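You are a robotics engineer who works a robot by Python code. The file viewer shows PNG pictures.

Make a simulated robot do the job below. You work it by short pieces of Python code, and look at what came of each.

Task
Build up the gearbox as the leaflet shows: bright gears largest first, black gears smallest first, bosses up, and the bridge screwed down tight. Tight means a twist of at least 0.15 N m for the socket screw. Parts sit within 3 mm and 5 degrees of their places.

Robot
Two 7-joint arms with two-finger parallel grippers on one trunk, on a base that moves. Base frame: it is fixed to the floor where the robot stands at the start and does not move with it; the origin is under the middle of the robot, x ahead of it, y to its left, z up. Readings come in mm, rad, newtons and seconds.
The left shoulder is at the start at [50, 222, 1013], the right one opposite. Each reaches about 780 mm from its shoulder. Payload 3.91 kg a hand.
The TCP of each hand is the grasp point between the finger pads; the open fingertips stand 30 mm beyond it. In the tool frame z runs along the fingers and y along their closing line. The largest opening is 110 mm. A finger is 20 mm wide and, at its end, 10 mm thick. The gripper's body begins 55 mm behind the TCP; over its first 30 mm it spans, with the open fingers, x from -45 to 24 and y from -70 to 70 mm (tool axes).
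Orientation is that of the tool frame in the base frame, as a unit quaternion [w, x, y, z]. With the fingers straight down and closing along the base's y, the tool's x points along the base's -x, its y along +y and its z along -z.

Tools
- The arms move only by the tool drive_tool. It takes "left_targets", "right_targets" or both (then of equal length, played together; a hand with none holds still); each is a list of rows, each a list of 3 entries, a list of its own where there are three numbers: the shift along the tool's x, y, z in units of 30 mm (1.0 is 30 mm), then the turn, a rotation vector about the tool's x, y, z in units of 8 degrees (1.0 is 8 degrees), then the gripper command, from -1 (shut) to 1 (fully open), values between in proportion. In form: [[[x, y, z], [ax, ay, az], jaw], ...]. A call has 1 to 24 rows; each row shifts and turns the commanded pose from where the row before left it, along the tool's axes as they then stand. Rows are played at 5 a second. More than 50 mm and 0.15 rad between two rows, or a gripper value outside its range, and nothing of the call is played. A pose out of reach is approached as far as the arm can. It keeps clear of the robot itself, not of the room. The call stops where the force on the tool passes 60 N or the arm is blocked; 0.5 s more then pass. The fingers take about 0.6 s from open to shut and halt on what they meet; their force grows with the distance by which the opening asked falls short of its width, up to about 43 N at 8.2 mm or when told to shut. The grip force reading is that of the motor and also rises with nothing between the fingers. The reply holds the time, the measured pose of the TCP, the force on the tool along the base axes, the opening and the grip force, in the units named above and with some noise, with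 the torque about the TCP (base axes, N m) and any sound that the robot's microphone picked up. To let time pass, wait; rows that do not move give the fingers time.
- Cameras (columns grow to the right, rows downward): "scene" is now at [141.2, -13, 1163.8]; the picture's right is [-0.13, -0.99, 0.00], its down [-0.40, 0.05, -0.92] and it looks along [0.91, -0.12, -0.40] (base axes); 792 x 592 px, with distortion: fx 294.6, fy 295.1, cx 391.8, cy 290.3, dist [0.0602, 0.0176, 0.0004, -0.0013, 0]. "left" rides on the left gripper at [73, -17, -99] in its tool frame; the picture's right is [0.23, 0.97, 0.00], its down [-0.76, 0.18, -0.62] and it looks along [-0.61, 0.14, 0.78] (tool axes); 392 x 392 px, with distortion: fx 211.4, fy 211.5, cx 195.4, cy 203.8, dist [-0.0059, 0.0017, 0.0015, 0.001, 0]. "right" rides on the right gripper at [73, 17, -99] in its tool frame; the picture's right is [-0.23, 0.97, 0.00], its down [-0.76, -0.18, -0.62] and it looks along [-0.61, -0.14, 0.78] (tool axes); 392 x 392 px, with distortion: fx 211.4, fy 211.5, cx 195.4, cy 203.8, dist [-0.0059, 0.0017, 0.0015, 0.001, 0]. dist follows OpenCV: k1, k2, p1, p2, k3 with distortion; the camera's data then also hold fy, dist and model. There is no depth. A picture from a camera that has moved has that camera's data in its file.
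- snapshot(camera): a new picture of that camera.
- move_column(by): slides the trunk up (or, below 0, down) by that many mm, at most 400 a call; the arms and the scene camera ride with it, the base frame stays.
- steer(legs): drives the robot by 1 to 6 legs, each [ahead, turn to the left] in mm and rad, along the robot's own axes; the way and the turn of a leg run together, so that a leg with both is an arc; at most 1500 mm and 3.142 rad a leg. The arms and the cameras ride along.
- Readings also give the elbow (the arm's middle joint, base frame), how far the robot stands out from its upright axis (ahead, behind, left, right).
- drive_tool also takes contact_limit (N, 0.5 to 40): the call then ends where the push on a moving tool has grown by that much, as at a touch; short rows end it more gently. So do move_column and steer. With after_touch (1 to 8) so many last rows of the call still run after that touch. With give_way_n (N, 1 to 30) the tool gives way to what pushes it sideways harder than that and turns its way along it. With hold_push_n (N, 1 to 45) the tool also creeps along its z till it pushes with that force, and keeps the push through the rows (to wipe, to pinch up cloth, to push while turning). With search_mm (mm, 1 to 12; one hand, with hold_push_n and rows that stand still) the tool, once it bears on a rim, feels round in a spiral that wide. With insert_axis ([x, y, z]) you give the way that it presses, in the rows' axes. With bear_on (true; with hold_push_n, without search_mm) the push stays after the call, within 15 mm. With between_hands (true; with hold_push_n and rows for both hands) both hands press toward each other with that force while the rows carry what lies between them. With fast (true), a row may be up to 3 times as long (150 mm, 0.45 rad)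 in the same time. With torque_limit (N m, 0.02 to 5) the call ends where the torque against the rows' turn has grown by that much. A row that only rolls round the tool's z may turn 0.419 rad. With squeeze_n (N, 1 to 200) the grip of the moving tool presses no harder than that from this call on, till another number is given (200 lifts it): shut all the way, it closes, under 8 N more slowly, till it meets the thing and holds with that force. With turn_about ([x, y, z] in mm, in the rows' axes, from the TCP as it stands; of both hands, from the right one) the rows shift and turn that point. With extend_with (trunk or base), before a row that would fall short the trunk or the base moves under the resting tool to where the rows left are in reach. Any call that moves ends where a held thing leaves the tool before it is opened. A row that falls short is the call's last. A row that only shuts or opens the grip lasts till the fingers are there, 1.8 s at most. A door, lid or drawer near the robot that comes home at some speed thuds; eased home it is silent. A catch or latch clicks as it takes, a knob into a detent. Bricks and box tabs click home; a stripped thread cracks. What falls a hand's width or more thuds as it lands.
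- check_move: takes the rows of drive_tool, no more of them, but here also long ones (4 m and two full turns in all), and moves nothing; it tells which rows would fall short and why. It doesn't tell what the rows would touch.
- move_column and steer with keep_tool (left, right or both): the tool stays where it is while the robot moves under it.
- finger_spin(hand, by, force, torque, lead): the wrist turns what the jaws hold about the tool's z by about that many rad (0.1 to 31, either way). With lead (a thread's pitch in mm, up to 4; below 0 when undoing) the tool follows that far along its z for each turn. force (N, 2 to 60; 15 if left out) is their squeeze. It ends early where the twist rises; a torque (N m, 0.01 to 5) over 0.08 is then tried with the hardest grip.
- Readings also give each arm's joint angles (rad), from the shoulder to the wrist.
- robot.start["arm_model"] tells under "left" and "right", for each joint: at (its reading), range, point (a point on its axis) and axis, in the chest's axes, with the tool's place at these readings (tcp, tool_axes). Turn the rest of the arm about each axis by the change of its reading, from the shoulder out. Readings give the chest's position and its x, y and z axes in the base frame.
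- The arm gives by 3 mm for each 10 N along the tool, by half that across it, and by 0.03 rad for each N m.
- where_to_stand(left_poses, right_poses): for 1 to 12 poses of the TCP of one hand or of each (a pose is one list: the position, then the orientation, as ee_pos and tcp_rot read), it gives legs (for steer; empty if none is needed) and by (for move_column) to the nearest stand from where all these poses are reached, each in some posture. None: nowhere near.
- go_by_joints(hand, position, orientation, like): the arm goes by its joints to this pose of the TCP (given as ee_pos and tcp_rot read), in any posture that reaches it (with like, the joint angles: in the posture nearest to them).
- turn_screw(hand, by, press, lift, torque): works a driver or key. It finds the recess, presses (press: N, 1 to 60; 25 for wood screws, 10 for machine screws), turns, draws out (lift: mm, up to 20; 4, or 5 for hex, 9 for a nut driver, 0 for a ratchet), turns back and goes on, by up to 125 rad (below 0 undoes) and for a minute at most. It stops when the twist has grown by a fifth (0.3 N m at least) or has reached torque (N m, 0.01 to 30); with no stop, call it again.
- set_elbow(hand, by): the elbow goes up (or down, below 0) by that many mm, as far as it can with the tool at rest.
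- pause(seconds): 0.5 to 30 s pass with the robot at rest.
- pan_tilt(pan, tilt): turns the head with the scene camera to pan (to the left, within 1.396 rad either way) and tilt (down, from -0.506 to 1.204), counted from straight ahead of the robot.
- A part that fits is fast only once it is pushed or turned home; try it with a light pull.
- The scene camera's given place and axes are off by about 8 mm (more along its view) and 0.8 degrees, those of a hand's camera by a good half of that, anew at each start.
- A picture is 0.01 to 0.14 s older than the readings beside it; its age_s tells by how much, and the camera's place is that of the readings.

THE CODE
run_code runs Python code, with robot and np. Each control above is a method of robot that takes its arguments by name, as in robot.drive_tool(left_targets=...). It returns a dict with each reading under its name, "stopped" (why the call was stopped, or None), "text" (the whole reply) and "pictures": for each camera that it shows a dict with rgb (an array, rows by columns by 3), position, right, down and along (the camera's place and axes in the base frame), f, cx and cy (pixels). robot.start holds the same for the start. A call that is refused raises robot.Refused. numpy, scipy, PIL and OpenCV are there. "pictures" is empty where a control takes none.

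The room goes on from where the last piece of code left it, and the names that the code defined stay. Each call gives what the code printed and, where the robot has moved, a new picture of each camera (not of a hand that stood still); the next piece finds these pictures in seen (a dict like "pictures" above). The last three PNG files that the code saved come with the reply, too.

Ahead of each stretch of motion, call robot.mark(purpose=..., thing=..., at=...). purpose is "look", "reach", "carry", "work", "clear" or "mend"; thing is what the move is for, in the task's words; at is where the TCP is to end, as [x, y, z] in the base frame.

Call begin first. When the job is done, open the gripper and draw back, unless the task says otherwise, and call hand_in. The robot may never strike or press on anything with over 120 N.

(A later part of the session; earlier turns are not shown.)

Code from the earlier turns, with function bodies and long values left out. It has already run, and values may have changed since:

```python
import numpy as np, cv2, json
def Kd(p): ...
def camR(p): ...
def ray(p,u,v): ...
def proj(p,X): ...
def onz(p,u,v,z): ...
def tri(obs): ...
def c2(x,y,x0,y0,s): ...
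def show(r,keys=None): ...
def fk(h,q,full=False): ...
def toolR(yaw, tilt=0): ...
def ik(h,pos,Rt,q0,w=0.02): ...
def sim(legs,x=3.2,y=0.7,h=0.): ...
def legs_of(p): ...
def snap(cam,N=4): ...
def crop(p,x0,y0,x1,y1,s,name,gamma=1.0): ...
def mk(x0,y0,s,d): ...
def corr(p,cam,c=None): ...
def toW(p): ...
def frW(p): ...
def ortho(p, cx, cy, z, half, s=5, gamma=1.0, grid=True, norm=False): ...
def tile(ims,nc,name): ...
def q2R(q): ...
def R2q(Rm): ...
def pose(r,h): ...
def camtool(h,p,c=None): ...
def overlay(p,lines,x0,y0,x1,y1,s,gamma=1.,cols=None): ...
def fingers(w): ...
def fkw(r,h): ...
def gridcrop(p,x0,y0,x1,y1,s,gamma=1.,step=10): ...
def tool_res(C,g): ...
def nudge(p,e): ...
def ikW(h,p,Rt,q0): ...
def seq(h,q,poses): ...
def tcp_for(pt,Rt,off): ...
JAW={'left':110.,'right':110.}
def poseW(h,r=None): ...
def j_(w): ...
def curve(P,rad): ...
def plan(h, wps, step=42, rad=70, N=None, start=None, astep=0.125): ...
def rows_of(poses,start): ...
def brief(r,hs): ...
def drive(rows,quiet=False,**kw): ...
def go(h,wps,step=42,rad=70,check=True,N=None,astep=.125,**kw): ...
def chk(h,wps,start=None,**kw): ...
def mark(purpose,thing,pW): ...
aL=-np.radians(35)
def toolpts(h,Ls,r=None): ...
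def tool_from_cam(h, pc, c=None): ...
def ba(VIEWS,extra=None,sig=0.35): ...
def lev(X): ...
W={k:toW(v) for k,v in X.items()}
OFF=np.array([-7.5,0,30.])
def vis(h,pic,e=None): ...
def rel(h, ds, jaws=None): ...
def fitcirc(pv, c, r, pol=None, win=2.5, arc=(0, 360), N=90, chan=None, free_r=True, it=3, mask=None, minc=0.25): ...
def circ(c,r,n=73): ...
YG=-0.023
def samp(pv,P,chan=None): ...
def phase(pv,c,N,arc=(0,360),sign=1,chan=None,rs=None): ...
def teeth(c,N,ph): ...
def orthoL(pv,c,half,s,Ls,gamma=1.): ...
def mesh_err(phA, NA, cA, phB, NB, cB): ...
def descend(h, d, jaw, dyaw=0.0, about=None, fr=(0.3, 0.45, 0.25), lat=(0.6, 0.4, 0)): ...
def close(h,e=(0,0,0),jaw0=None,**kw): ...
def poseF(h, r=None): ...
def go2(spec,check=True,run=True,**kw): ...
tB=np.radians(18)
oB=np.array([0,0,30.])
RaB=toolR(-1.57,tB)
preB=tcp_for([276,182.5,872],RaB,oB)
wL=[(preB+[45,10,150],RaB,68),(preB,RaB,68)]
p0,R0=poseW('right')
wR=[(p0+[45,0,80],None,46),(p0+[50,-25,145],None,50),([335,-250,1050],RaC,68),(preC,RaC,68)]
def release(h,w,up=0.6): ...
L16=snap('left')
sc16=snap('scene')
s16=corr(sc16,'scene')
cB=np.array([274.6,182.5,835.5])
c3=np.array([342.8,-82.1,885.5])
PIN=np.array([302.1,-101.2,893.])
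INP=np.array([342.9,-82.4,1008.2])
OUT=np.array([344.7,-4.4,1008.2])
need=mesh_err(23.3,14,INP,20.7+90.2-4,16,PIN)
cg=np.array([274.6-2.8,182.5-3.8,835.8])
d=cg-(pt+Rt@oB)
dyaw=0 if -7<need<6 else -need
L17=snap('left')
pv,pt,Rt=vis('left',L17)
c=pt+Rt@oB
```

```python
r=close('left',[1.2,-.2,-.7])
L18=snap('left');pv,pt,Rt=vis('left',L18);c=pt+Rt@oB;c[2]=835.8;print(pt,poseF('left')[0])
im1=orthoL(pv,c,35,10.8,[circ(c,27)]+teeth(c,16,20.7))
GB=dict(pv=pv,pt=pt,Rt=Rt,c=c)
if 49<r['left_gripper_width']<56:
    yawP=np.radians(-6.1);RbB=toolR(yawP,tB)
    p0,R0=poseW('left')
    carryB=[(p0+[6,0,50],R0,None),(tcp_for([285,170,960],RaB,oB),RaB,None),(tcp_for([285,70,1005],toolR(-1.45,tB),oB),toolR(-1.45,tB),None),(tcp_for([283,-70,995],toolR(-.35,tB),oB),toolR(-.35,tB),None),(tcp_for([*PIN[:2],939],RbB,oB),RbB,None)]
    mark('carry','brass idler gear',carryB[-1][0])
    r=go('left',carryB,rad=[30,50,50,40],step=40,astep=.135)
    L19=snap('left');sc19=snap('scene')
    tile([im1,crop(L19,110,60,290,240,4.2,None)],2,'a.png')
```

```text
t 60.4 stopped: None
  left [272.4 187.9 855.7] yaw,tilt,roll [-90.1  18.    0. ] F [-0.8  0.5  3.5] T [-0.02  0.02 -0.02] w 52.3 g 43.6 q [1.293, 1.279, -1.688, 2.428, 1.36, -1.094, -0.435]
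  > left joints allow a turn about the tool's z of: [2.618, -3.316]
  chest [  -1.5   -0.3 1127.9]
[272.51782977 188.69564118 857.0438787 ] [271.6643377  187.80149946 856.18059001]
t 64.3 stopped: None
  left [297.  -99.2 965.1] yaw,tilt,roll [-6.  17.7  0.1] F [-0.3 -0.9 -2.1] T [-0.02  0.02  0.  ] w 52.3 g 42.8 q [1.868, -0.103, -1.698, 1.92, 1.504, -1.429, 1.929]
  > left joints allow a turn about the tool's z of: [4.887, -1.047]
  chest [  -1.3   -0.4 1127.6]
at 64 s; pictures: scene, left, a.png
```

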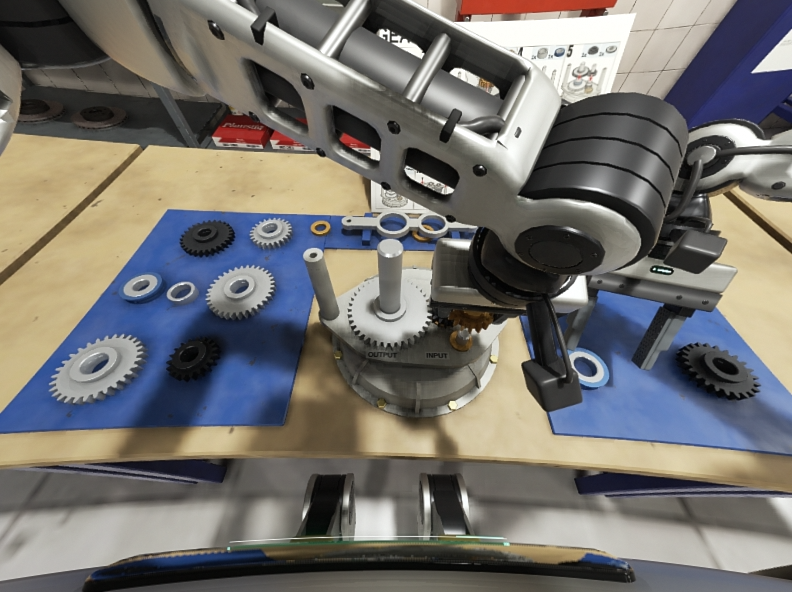

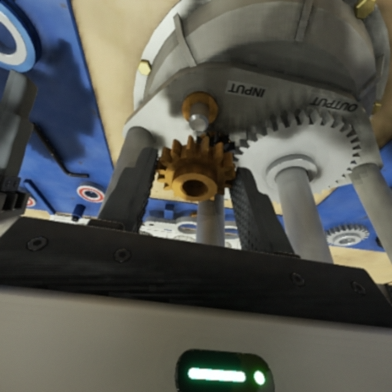

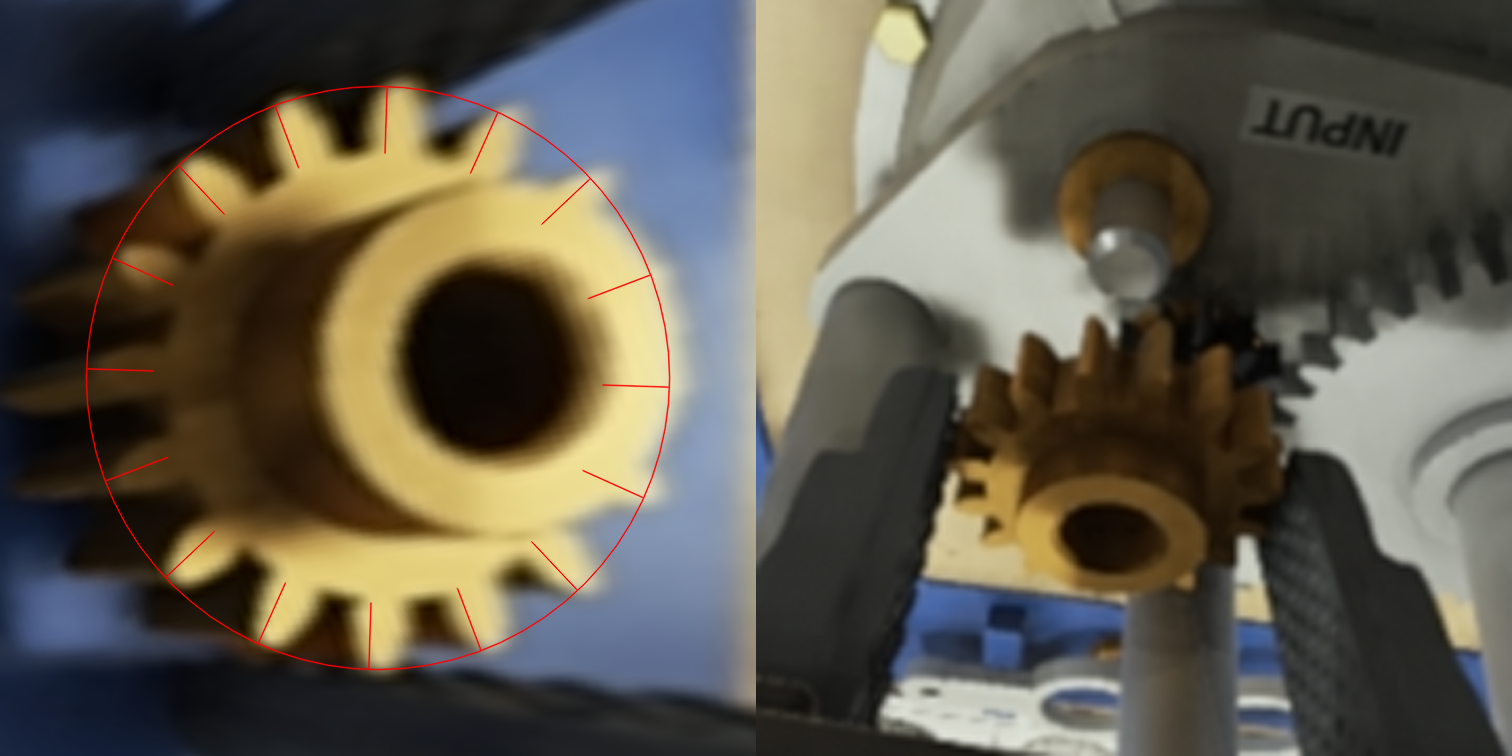

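```python
pv0,pt0,Rt0=GB['pv'],GB['pt'],GB['Rt']
f0=fitcirc(pv0,toW(onz(pv0,197,187,840.5)),8.8,1,win=2);print('bore at pick',f0,'boss',fitcirc(pv0,f0[0],15.3,None,win=1.5,arc=(30,150)))
pv,pt,Rt=vis('left',L19);print(pt,poseF('left')[0])
gt=Rt0.T@(GB['c']+[.5,-.5,.6]-pt0);cg=pt+Rt@gt;print('gear in tool',gt,'now',cg)
f1=fitcirc(pv,cg+[0,0,5],8.8,1,win=2);print('bore now',f1)
cw=toW(onz(pv,*c2(1135-756,203,110,60,4.2),871));fw=fitcirc(pv,cw,16,None,win=2.5,chan=[1,0,-1],arc=(60,300));print('washer',fw)
ct=toW(onz(pv,*c2(1127-756,270,110,60,4.2),892));print('pin top',ct,fitcirc(pv,ct,6,None,win=1.5))
cb=toW(onz(pv,294,173,892.8));fb=fitcirc(pv,cb,23.2,None,win=3,arc=(110,270));print('bri1 boss',fb)
c1=np.array([fb[0][0],fb[0][1],885.3])
tile([orthoL(pv,cg,35,10.8,[circ(cg,27)]+teeth(cg,16,20.7+84.1),.6),orthoL(pv,fw[0],35,10.8,[circ(fw[0],fw[1]),circ(fw[0],7.5)],.7),orthoL(pv,c1,70,5.4,[circ(c1,60),circ(c1,23.2)]+teeth(c1,38,3.5),.7),overlay(pv,[circ([*fw[0][:2],892],6),circ([*fw[0][:2],890],7.5),circ(fw[0],fw[1])],165,80,235,150,10.8,.7)],2,'a.png')
```

```text
bore at pick (array([273.27924561, 173.70526556, 840.5       ]), np.float64(9.391419414821865), 0.07889754827508177, 90) boss (array([273.27940773, 174.37350757, 840.5       ]), np.float64(15.330807851870896), 0.013984562021164493, 30)
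[ 295.81925804 -100.11604011  963.88608491] [296.22375015 -99.46968445 965.0958153 ]
gear in tool [-2.92683587  0.50182673 22.69226833] now [ 305.54270708 -100.54901672  943.17318288]
bore now (array([ 309.35334235, -100.67585363,  948.17318288]), np.float64(9.236178451111638), 0.13684865715119265, 90)
washer (array([ 300.46915143, -102.43963977,  871.        ]), np.float64(15.21179212382312), 0.19182675812112038, 60)
pin top [ 299.35460238 -102.47797037  892.        ] (array([ 300.40659509, -102.39600984,  892.        ]), np.float64(6.327795615021518), 0.24163153660137837, 83)
bri1 boss (array([344.82565613,  -3.50021344, 892.8       ]), np.float64(25.96422920569043), 0.20257784311986882, 40)
at 64 s; pictures: a.png
```

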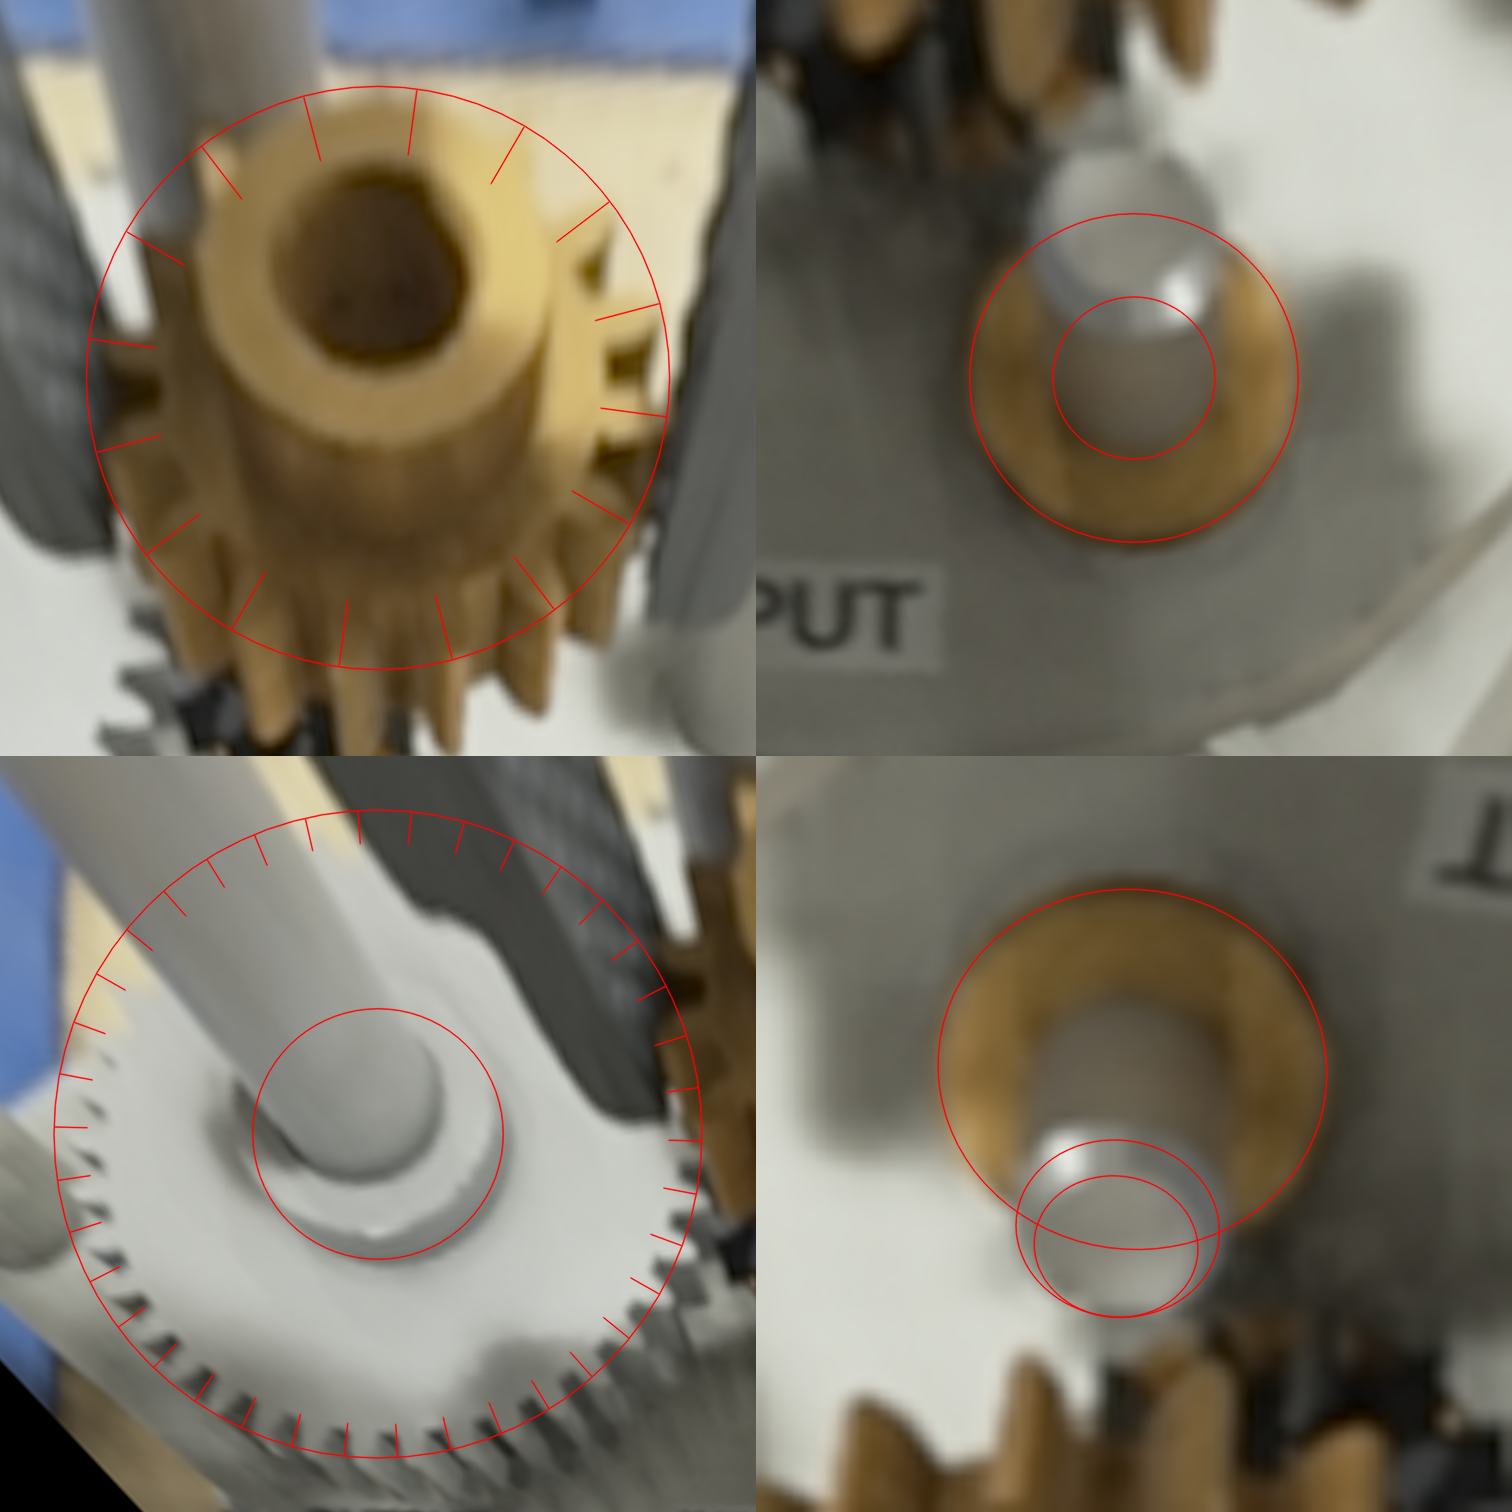

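```python
gt=Rt.T@(np.array([305.7,-100.6,cg[2]])-pt)
mark('carry','brass idler gear',pt+[-5,-1.8,-60])
r=descend('left',[-5,-1.8,-31],JAW['left'])
L20=snap('left');pv,pt,Rt=vis('left',L20);print(pt,poseF('left')[0]);cg=pt+Rt@gt;print('gear',cg)
fw=fitcirc(pv,fw[0],15.2,-1,win=2.5,chan=[1,0,-1],arc=(90,270));print('washer',fw)
fw2=fitcirc(pv,fw[0],15.2,-1,win=2.5,chan=[1,0,-1],arc=(90,270),free_r=False);print(fw2)
c1=np.array([344.7,-4.4,885.3])
print('bri1 phase',phase(pv,c1,38,(100,250)))
tile([orthoL(pv,fw[0],35,10.8,[circ(fw[0],fw[1]),circ(fw[0],7.5)],.7),orthoL(pv,c1,70,5.4,[circ(c1,60),circ(c1,23.2)]+teeth(c1,38,3.5),.7),crop(pv,110,70,290,250,4.2,None,.7)],2,'a.png')
```

```text
t 65.2 stopped: None
  left [ 292.1 -101.2  936. ] yaw,tilt,roll [-6.1 17.7  0.2] F [-0.2  0.3 -2. ] T [ 0.01 -0.01 -0.02] w 52.3 g 43.2 q [1.834, -0.134, -1.77, 1.925, 1.447, -1.381, 1.972]
  > left joints allow a turn about the tool's z of: [4.887, -1.047]
  chest [  -1.2   -0.4 1127.5]
[ 292.36581244 -101.22081585  935.92502187] [ 291.64292302 -101.05617211  935.6896149 ]
gear [ 302.27560166 -101.76198939  915.2274182 ]
washer (array([ 302.8071409 , -101.71142015,  871.        ]), np.float64(15.031149023395324), 0.12971510195229108, 45)
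(array([ 303.02231637, -101.75034593,  871.        ]), 15.2, 0.20070386438027832, 45)
bri1 phase (3.9912278321579726, 0.8430624088808046)
at 65 s; pictures: scene, left, a.png
```

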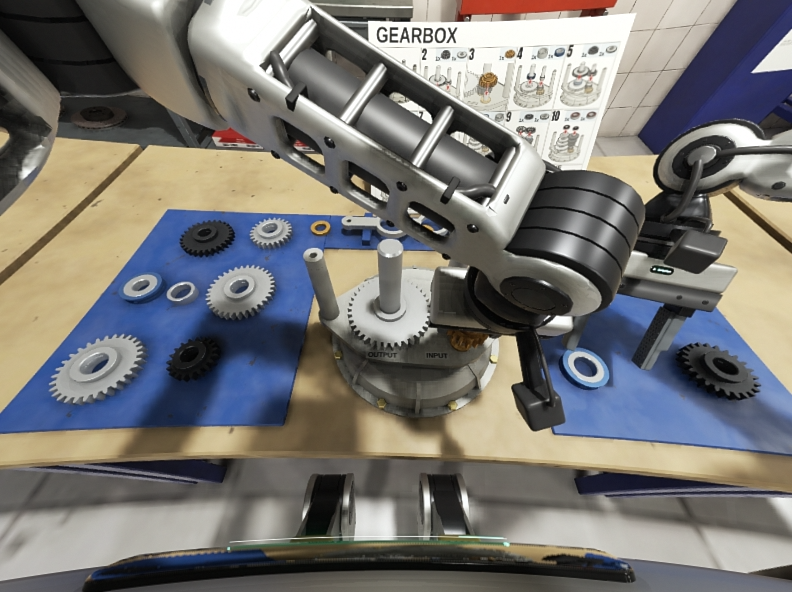

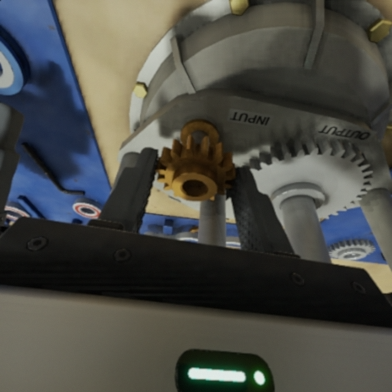

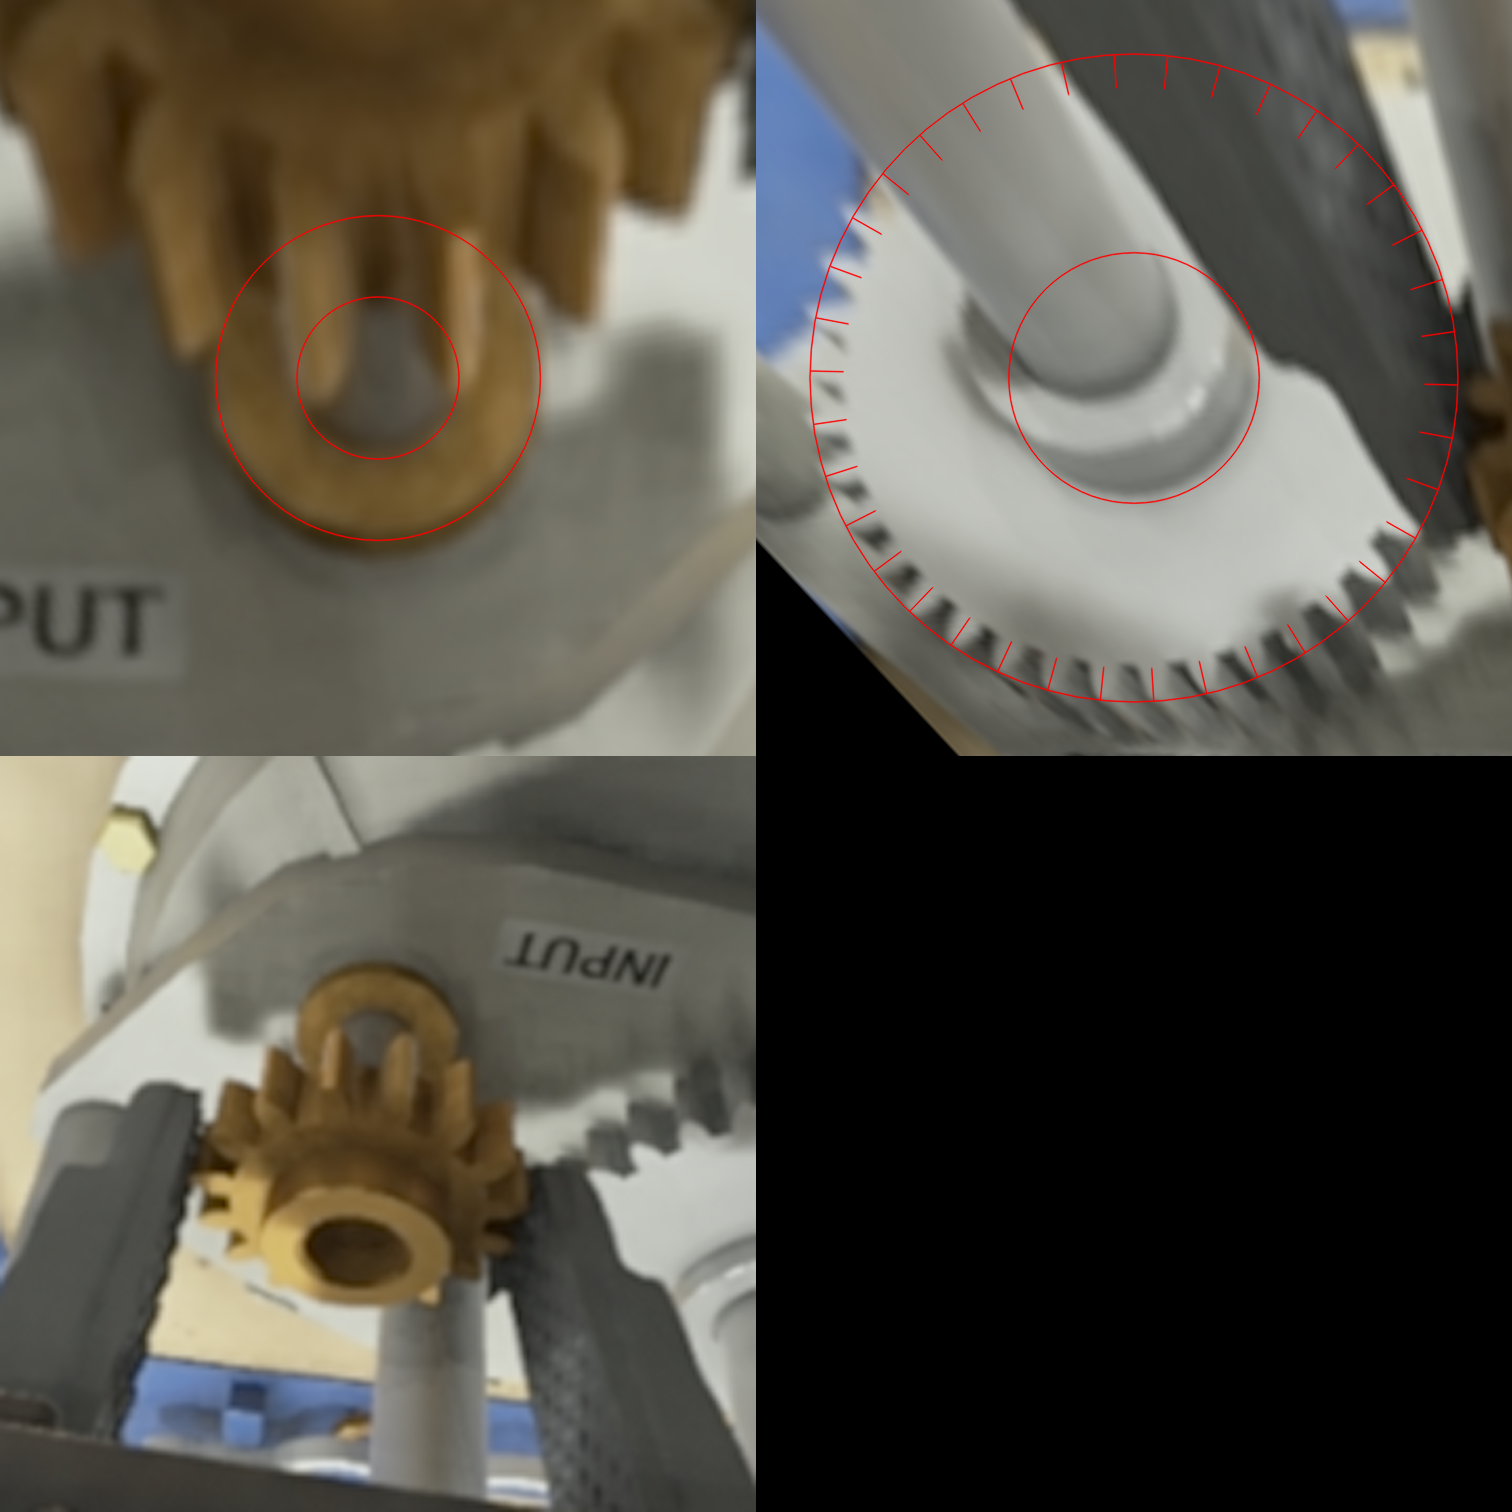

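```python
r=drive({'left':rel('left',[[.3,0,-4]]+[[0,0,-3.5]]*9)},contact_limit=9)
print(poseF('left')[0])
```

```text
t 68.0 stopped: stopped in row 10 (left hand): the force on the tool changed by as much as was asked; the commanded pose now lies on the row's line, as far along as the tool got
  left [ 291.9 -101.2  905.3] yaw,tilt,roll [-6.  18.1 -0.2] F [-0.4  0.3 -0.1] T [ 0.01 -0.01 -0.02] w 52.3 g 42.5 q [1.78, -0.154, -1.838, 1.923, 1.365, -1.344, 2.014]
  > left joints allow a turn about the tool's z of: [5.061, -1.047]
  > stopped in row 10 (left hand): the force on the tool changed by as much as was asked; the commanded pose now lies on the row's line, as far along as the tool got
  chest [  -1.4   -0.3 1127.4]
[ 291.17613351 -101.23384217  905.38672554]
at 68 s; pictures: scene, left
```

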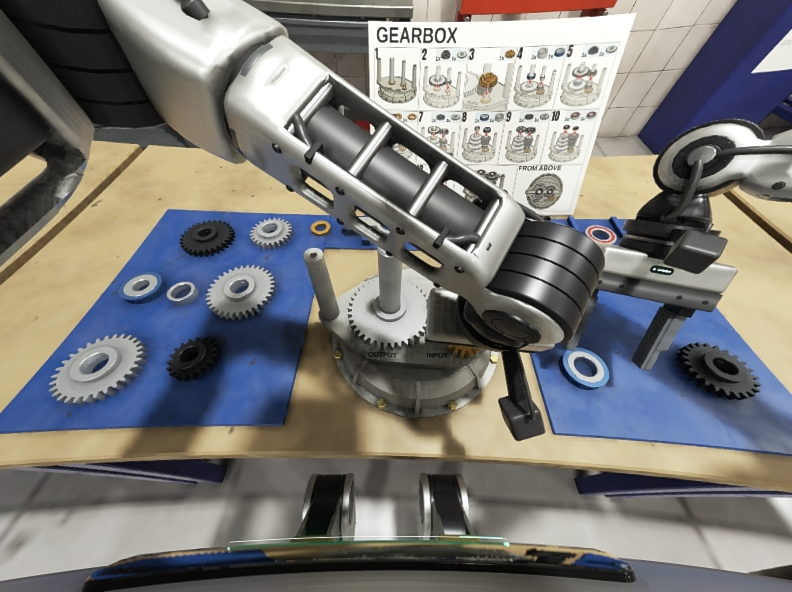

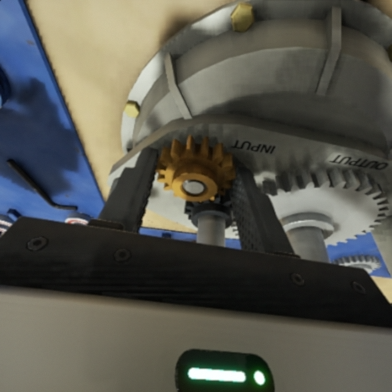

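```python
R21=snap('right',2);pv,pt,Rt=vis('right',R21)
fi=fitcirc(pv,[283,-274.7,835.3],15,None,win=3);fo=fitcirc(pv,fi[0],28,None,win=2,chan=[0,1,0]);print(fi,fo,pt,poseF('right')[0])
cC=(fi[0]+fo[0])/2
OFC=np.array([-6.5,0,30.])
dC=cC-(pt+Rt@OFC);dC[2]=(821.6+3+1.7)-(poseF('right')[0]+Rt@OFC)[2];print(dC)
p0,R0=poseW('left')
RaL=toolR(.3,aL);preL=tcp_for([296.5,270.8,838+50],RaL,OFF)
wL=[(p0+[-3,0,50],R0,60),([277,-75,1050],toolR(-.05,.12),60),([295,90,1080],toolR(.15,-.35),54),(preL+[0,-15,90],RaL,52),(preL,RaL,52)]
pr,Rr=poseW('right');wR=[(pr+[dC[0],dC[1],dC[2]*.4],Rr,68),(pr+dC,Rr,67)]
spec={'left':(wL,dict(rad=[25,50,80,60])),'right':(wR,dict(rad=10))}
if go2(spec,run=False):
    mark('clear','brass idler gear',p0+[-3,0,50])
    r=release('left',60)
    mark('reach','blue collar for the output shaft',pr+dC)
    r=go2(spec,check=False)
```

```text
(array([ 282.04313853, -273.72371324,  835.3       ]), np.float64(14.715267836569705), 0.10510930170151589, 90) (array([ 281.68734024, -274.04402349,  835.3       ]), np.float64(28.48119750006255), 0.09849907544595737, 88) [ 295.04352533 -275.80351712  904.87587296] [ 293.20847089 -276.42774574  905.82393472]
[ -1.84499119  -1.41978596 -51.19277509]
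rows {'left': 15, 'right': 2}
t 68.7 stopped: None
  left [ 290.3 -101.4  906.1] yaw,tilt,roll [-6.  18.1 -0.2] F [ 0.4 -0.6  0. ] T [ 0.   -0.01 -0.01] w 60.2 g 0.1 q [1.78, -0.155, -1.838, 1.925, 1.365, -1.346, 2.018]
  > left joints allow a turn about the tool's z of: [5.061, -1.047]
  chest [  -1.3   -0.3 1127.5]
rows {'left': 15, 'right': 2}
t 72.3 stopped: None
  left [306.3 273.6 917. ] yaw,tilt,roll [ 17.5 -35.4   0.1] F [-0.2 -0.2 -0.3] T [0.   0.02 0.01] w 52.4 g 0.0 q [1.363, 1.148, -1.513, 1.89, 1.986, -1.784, 1.079]
  right [ 294.1 -278.2  855.2] yaw,tilt,roll [-16.6 -35.    0. ] F [ 0.3 -1.4  4.2] T [ 0.07  0.06 -0.02] w 67.5 g 0.1 q [1.686, 1.098, -2.124, 1.881, -1.131, 1.461, -2.213]
  > left joints allow a turn about the tool's z of: [4.189, -1.92]
  > right joints allow a turn about the tool's z of: [5.236, -0.698]
  chest [  -0.6    0.3 1131. ]
at 72 s; pictures: scene, right, left
```

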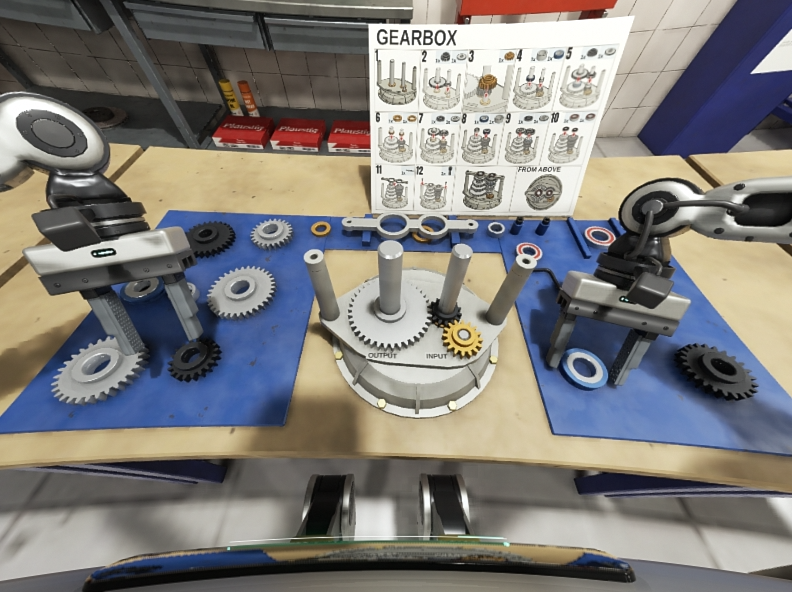

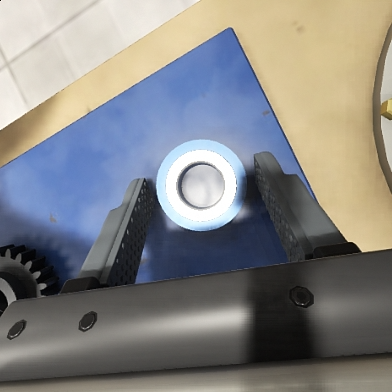

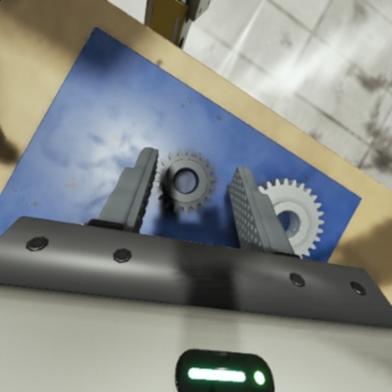

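```python
R22=snap('right',2);pv,pt,Rt=vis('right',R22)
fi=fitcirc(pv,cC,14.8,None,win=3);fo=fitcirc(pv,cC,28.4,None,win=3,chan=[0,1,0]);print(fi,fo,pt,poseF('right')[0])
e=(fi[0]+fo[0])/2-(pt+Rt@OFC);e[2]=2.0;print(e)
assert np.linalg.norm(e[:2])<4
r=close('right',e)
R23=snap('right',2);pv,pt,Rt=vis('right',R23)
fi=fitcirc(pv,fi[0],14.8,None,win=2);fo=fitcirc(pv,fo[0],28.4,None,win=2,chan=[0,1,0]);print(fi,fo);bore_t=Rt.T@(fi[0]-pt);print(bore_t,poseF('right')[0]);ZPICK=poseF('right')[0][2]
if 53<r['right_gripper_width']<58:
    Rb=toolR(YG,aL);hov=tcp_for(OUT+[0,0,12+12],Rb,bore_t);p0,R0=poseW('right')
    mark('carry','blue collar for the output shaft',hov)
    r=go('right',[(p0+[0,0,90],None,None),([315,-230,1078],Rb,None),(hov+[0,-25,18],Rb,None),(hov,Rb,None)],step=42,rad=[50,70,25])
```

```text
(array([ 281.70897817, -271.84074382,  835.3       ]), np.float64(13.6509164695117), 0.1579569563067862, 90) (array([ 280.70623911, -273.32697928,  835.3       ]), np.float64(28.77833998966253), 0.09633323809962135, 83) [ 293.05459802 -276.60548232  855.95843468] [ 293.54448981 -278.2277526   855.84038415]
[-0.5987003   0.65356647  2.        ]
t 73.1 stopped: None
  right [ 293.3 -278.3  856.6] yaw,tilt,roll [-16.6 -35.    0. ] F [ 0.2 -0.7  0.3] T [-0.04 -0.03 -0.01] w 54.4 g 42.6 q [1.688, 1.098, -2.124, 1.885, -1.129, 1.463, -2.208]
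  > right joints allow a turn about the tool's z of: [5.236, -0.698]
  chest [  -0.3    0.2 1130.9]
(array([ 281.68532229, -272.58962338,  835.3       ]), np.float64(14.33784154605209), 0.3331351595691512, 90) (array([ 282.00192632, -273.9440689 ,  835.3       ]), np.float64(28.89958683269681), 0.09416154802896415, 79)
[-1.08767375  0.85279867 25.27139568] [ 292.81569972 -277.89730375  856.91666065]
t 76.1 stopped: None
  right [ 360.4   -4.  1053.6] yaw,tilt,roll [ -1.6 -34.5  -0.2] F [-0.2 -0.3 -2.1] T [-0.   -0.02  0.04] w 54.4 g 43.0 q [1.937, 0.187, -1.815, 1.375, -0.628, 1.726, -1.967]
  > right joints allow a turn about the tool's z of: [5.411, -1.222]
  chest [  -0.7    0.4 1127.3]
at 76 s; pictures: scene, right
```

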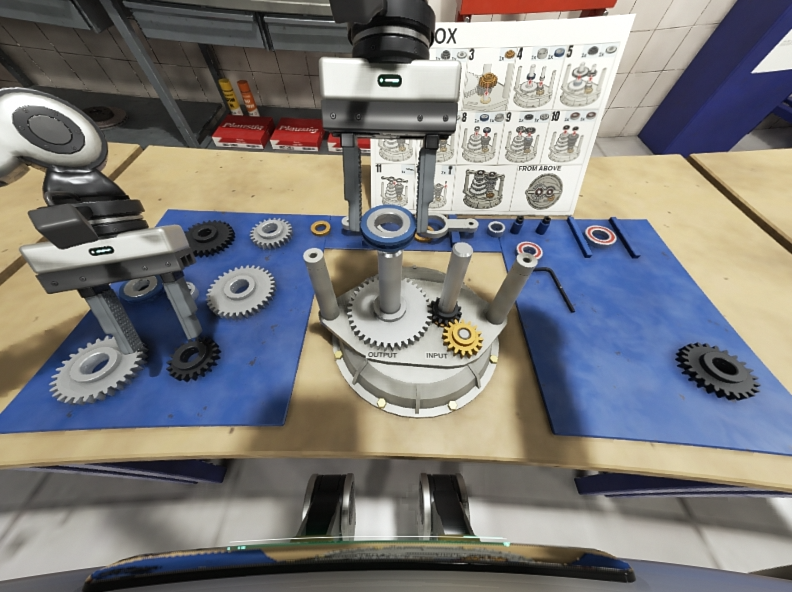

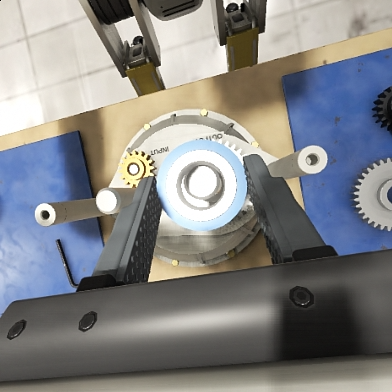

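```python
def align_look(h,bore_t,rb,shaft,rs,pol=1,extra=(),name='a.png',win=2.5):
    P=snap(h,3);pv,pt,Rt=vis(h,P)
    fb=fitcirc(pv,pt+Rt@bore_t,rb,pol,win=2);fs=fitcirc(pv,shaft,rs,-1,win=win)
    fo=fitcirc(pv,OUT if shaft is INP else INP,11.6 if shaft is INP else 8.7,-1,win=3)
    fL=fitcirc(pv,POSTL,11,-1,win=3.5);fR=fitcirc(pv,POSTR,11,-1,win=3.5)
    f=lambda x:(x[0].round(2).tolist(),round(float(x[1]),2),round(x[2],2),x[3])
    print('tcp',pt.round(1),poseF(h)[0].round(1));print('bore',f(fb));print('shaft',f(fs));print('other',f(fo));print('posts',f(fL),f(fR))
    Ls=[circ(x[0],x[1]) for x in(fb,fs,fo,fL,fR)]+list(extra)
    tile([overlay(pv,Ls,30,120,360,260,4.5,1.3),overlay(pv,Ls,150,135,260,235,7,1.3)],1,name)
    return pv,pt,Rt,fb,fs,fo,fL,fR
POSTL=np.array([346.9,82.6,991.2]);POSTR=np.array([341.2,-156.2,991.2])
pv,pt,Rt,fb,fs,fo,fL,fR=align_look('right',bore_t,15,OUT,11.6)
print(fitcirc(pv,fb[0],28.8,None,win=2,chan=[1,0,-1]),fitcirc(pv,fb[0],22.8,None,win=2,chan=[1,0,-1]))
```

```text
tcp [ 360.5   -3.6 1053.2] [ 360.2   -3.7 1053.9]
bore ([347.63, -3.65, 1031.76], 15.5, 0.12, 90)
shaft ([344.03, -4.67, 1008.2], 11.52, 0.1, 73)
other ([341.88, -82.48, 1008.2], 8.89, 0.19, 90)
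posts ([345.94, 80.72, 991.2], 10.75, 0.09, 90) ([340.0, -154.99, 991.2], 10.75, 0.1, 90)
(array([ 347.86680907,   -3.63410792, 1031.75778139]), np.float64(28.919713384036637), 0.09677521057264116, 90) (array([ 347.69281529,   -3.72485663, 1031.75778139]), np.float64(22.55406080656075), 0.09957269172839744, 79)
at 76 s; pictures: a.png
```

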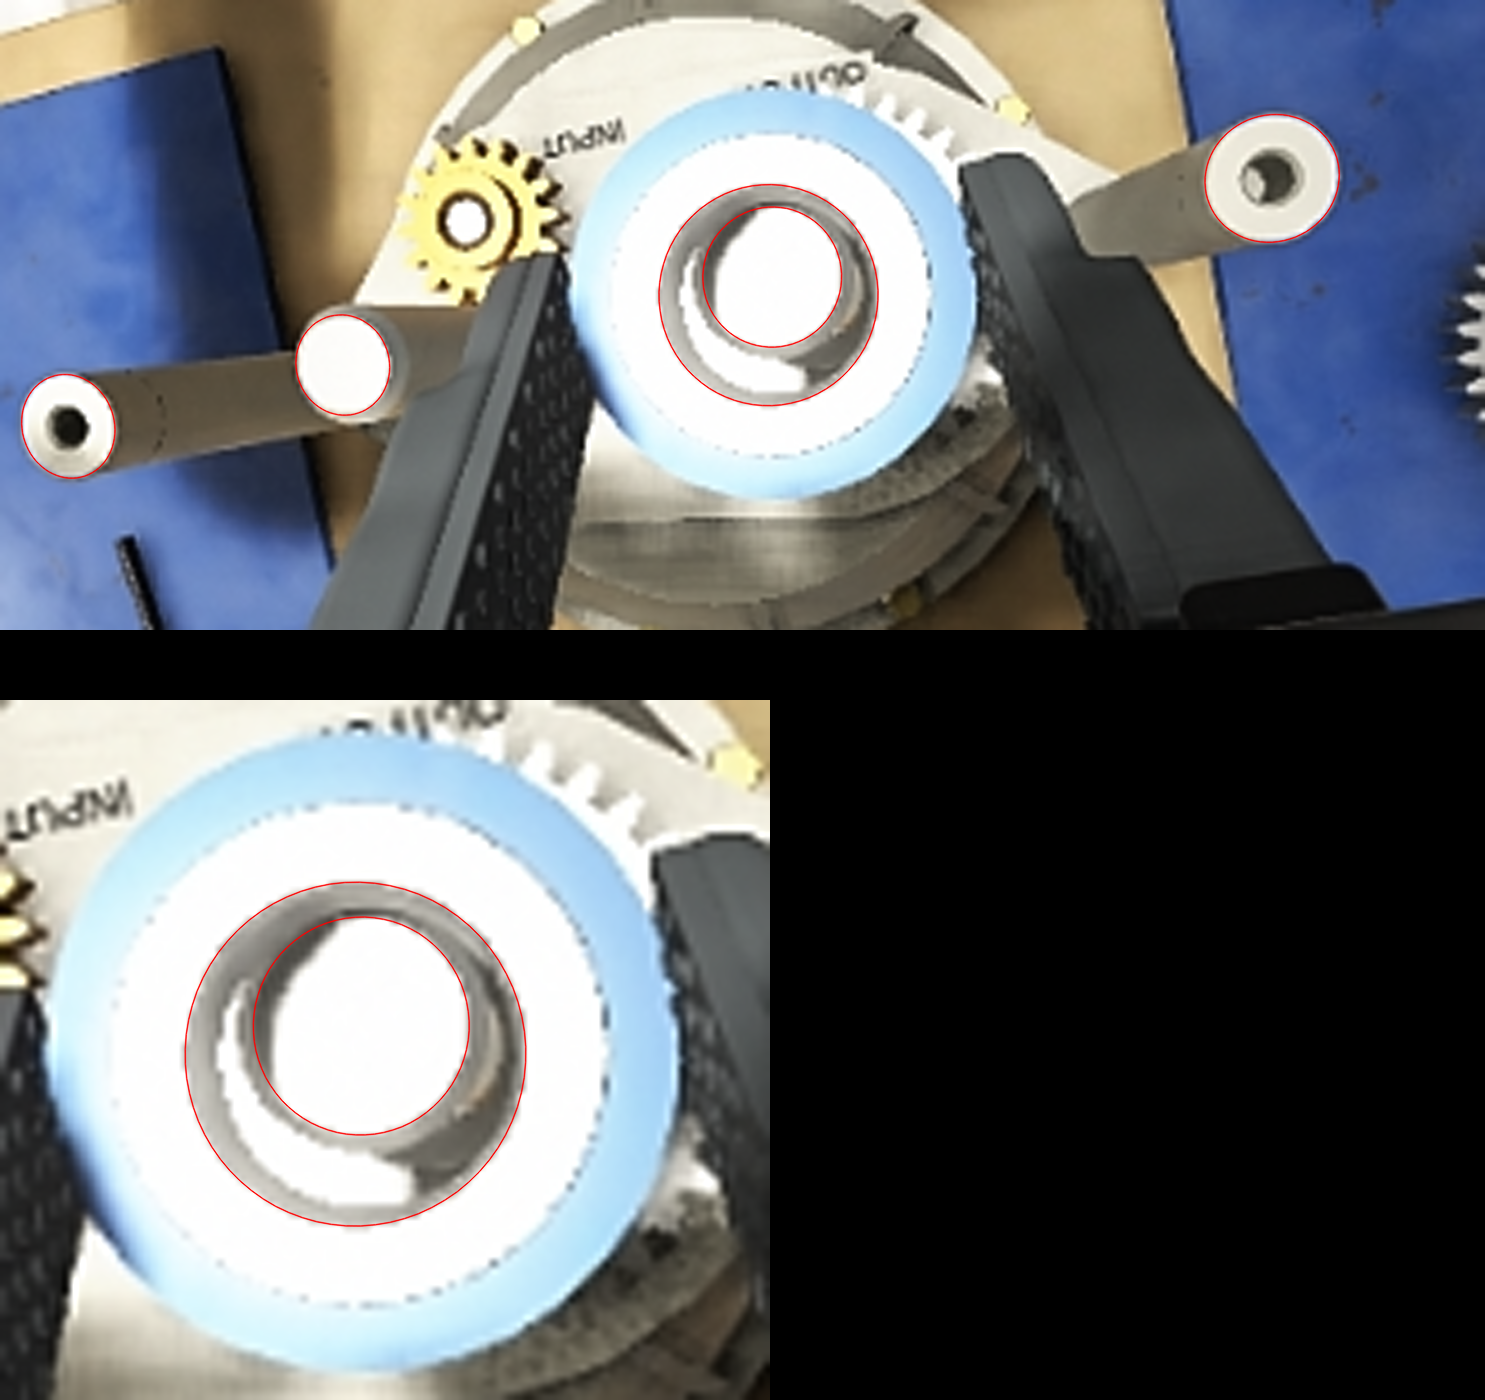

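```python
def slide(h,d,total,limit=10,first=4):
    n=int(min(23,np.ceil((total-first)/5)));ds=[np.array([d[0],d[1],-first])]+[[0,0,-(total-first)/n]]*n
    r=drive({h:rel(h,ds)},contact_limit=limit);print('z',poseF(h)[0].round(1));return r
d=fs[0]-fb[0];d[2]=0
mark('carry','blue collar for the output shaft',[pt[0]+d[0],pt[1]+d[1],926])
r=drive({'right':rel('right',[d*.9+[0,0,-4],[0,0,-3]])})
pv,pt,Rt,fb,fs,fo,fL,fR=align_look('right',Rt.T@(fb[0]-pt),15.5,OUT,11.6)
d=fs[0]-fb[0];d[2]=0;print(d)
if np.linalg.norm(d)<2: r=slide('right',d*.8,poseF('right')[0][2]-926.2+6,first=2)
```

```text
t 76.7 stopped: None
  right [ 355.9   -6.1 1047. ] yaw,tilt,roll [ -1.6 -34.7  -0.2] F [ 0.3  1.  -1.5] T [-0.02 -0.03  0.01] w 54.4 g 43.1 q [1.929, 0.199, -1.82, 1.407, -0.639, 1.705, -1.962]
  > right joints allow a turn about the tool's z of: [5.411, -1.222]
  chest [  -0.6    0.4 1127.3]
tcp [ 356.9   -5.3 1046.9] [ 356.    -5.7 1046.8]
bore ([344.04, -5.32, 1025.46], 15.43, 0.11, 90)
shaft ([344.06, -4.68, 1008.2], 11.79, 0.11, 90)
other ([342.07, -82.68, 1008.2], 8.9, 0.2, 90)
posts ([346.18, 81.43, 991.2], 10.88, 0.09, 90) ([340.24, -155.69, 991.2], 10.85, 0.1, 90)
[0.01791261 0.63886517 0.        ]
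t 82.7 stopped: stopped in row 24 (right hand): the force on the tool changed by as much as was asked; the commanded pose now lies on the row's line, as far along as the tool got
  right [354.9  -5.7 924.3] yaw,tilt,roll [ -1.7 -34.5  -0.1] F [ 3.2  0.4 -2.1] T [-0.03 -0.03  0.01] w 54.1 g 42.5 q [1.721, 0.18, -1.937, 1.435, -0.808, 1.501, -2.026]
  > right joints allow a turn about the tool's z of: [5.411, -1.047]
  > stopped in row 24 (right hand): the force on the tool changed by as much as was asked; the commanded pose now lies on the row's line, as far along as the tool got
  chest [  -0.6    0.2 1128.1]
z [355.   -5.3 924.1]
at 83 s; pictures: scene, right, a.png
```

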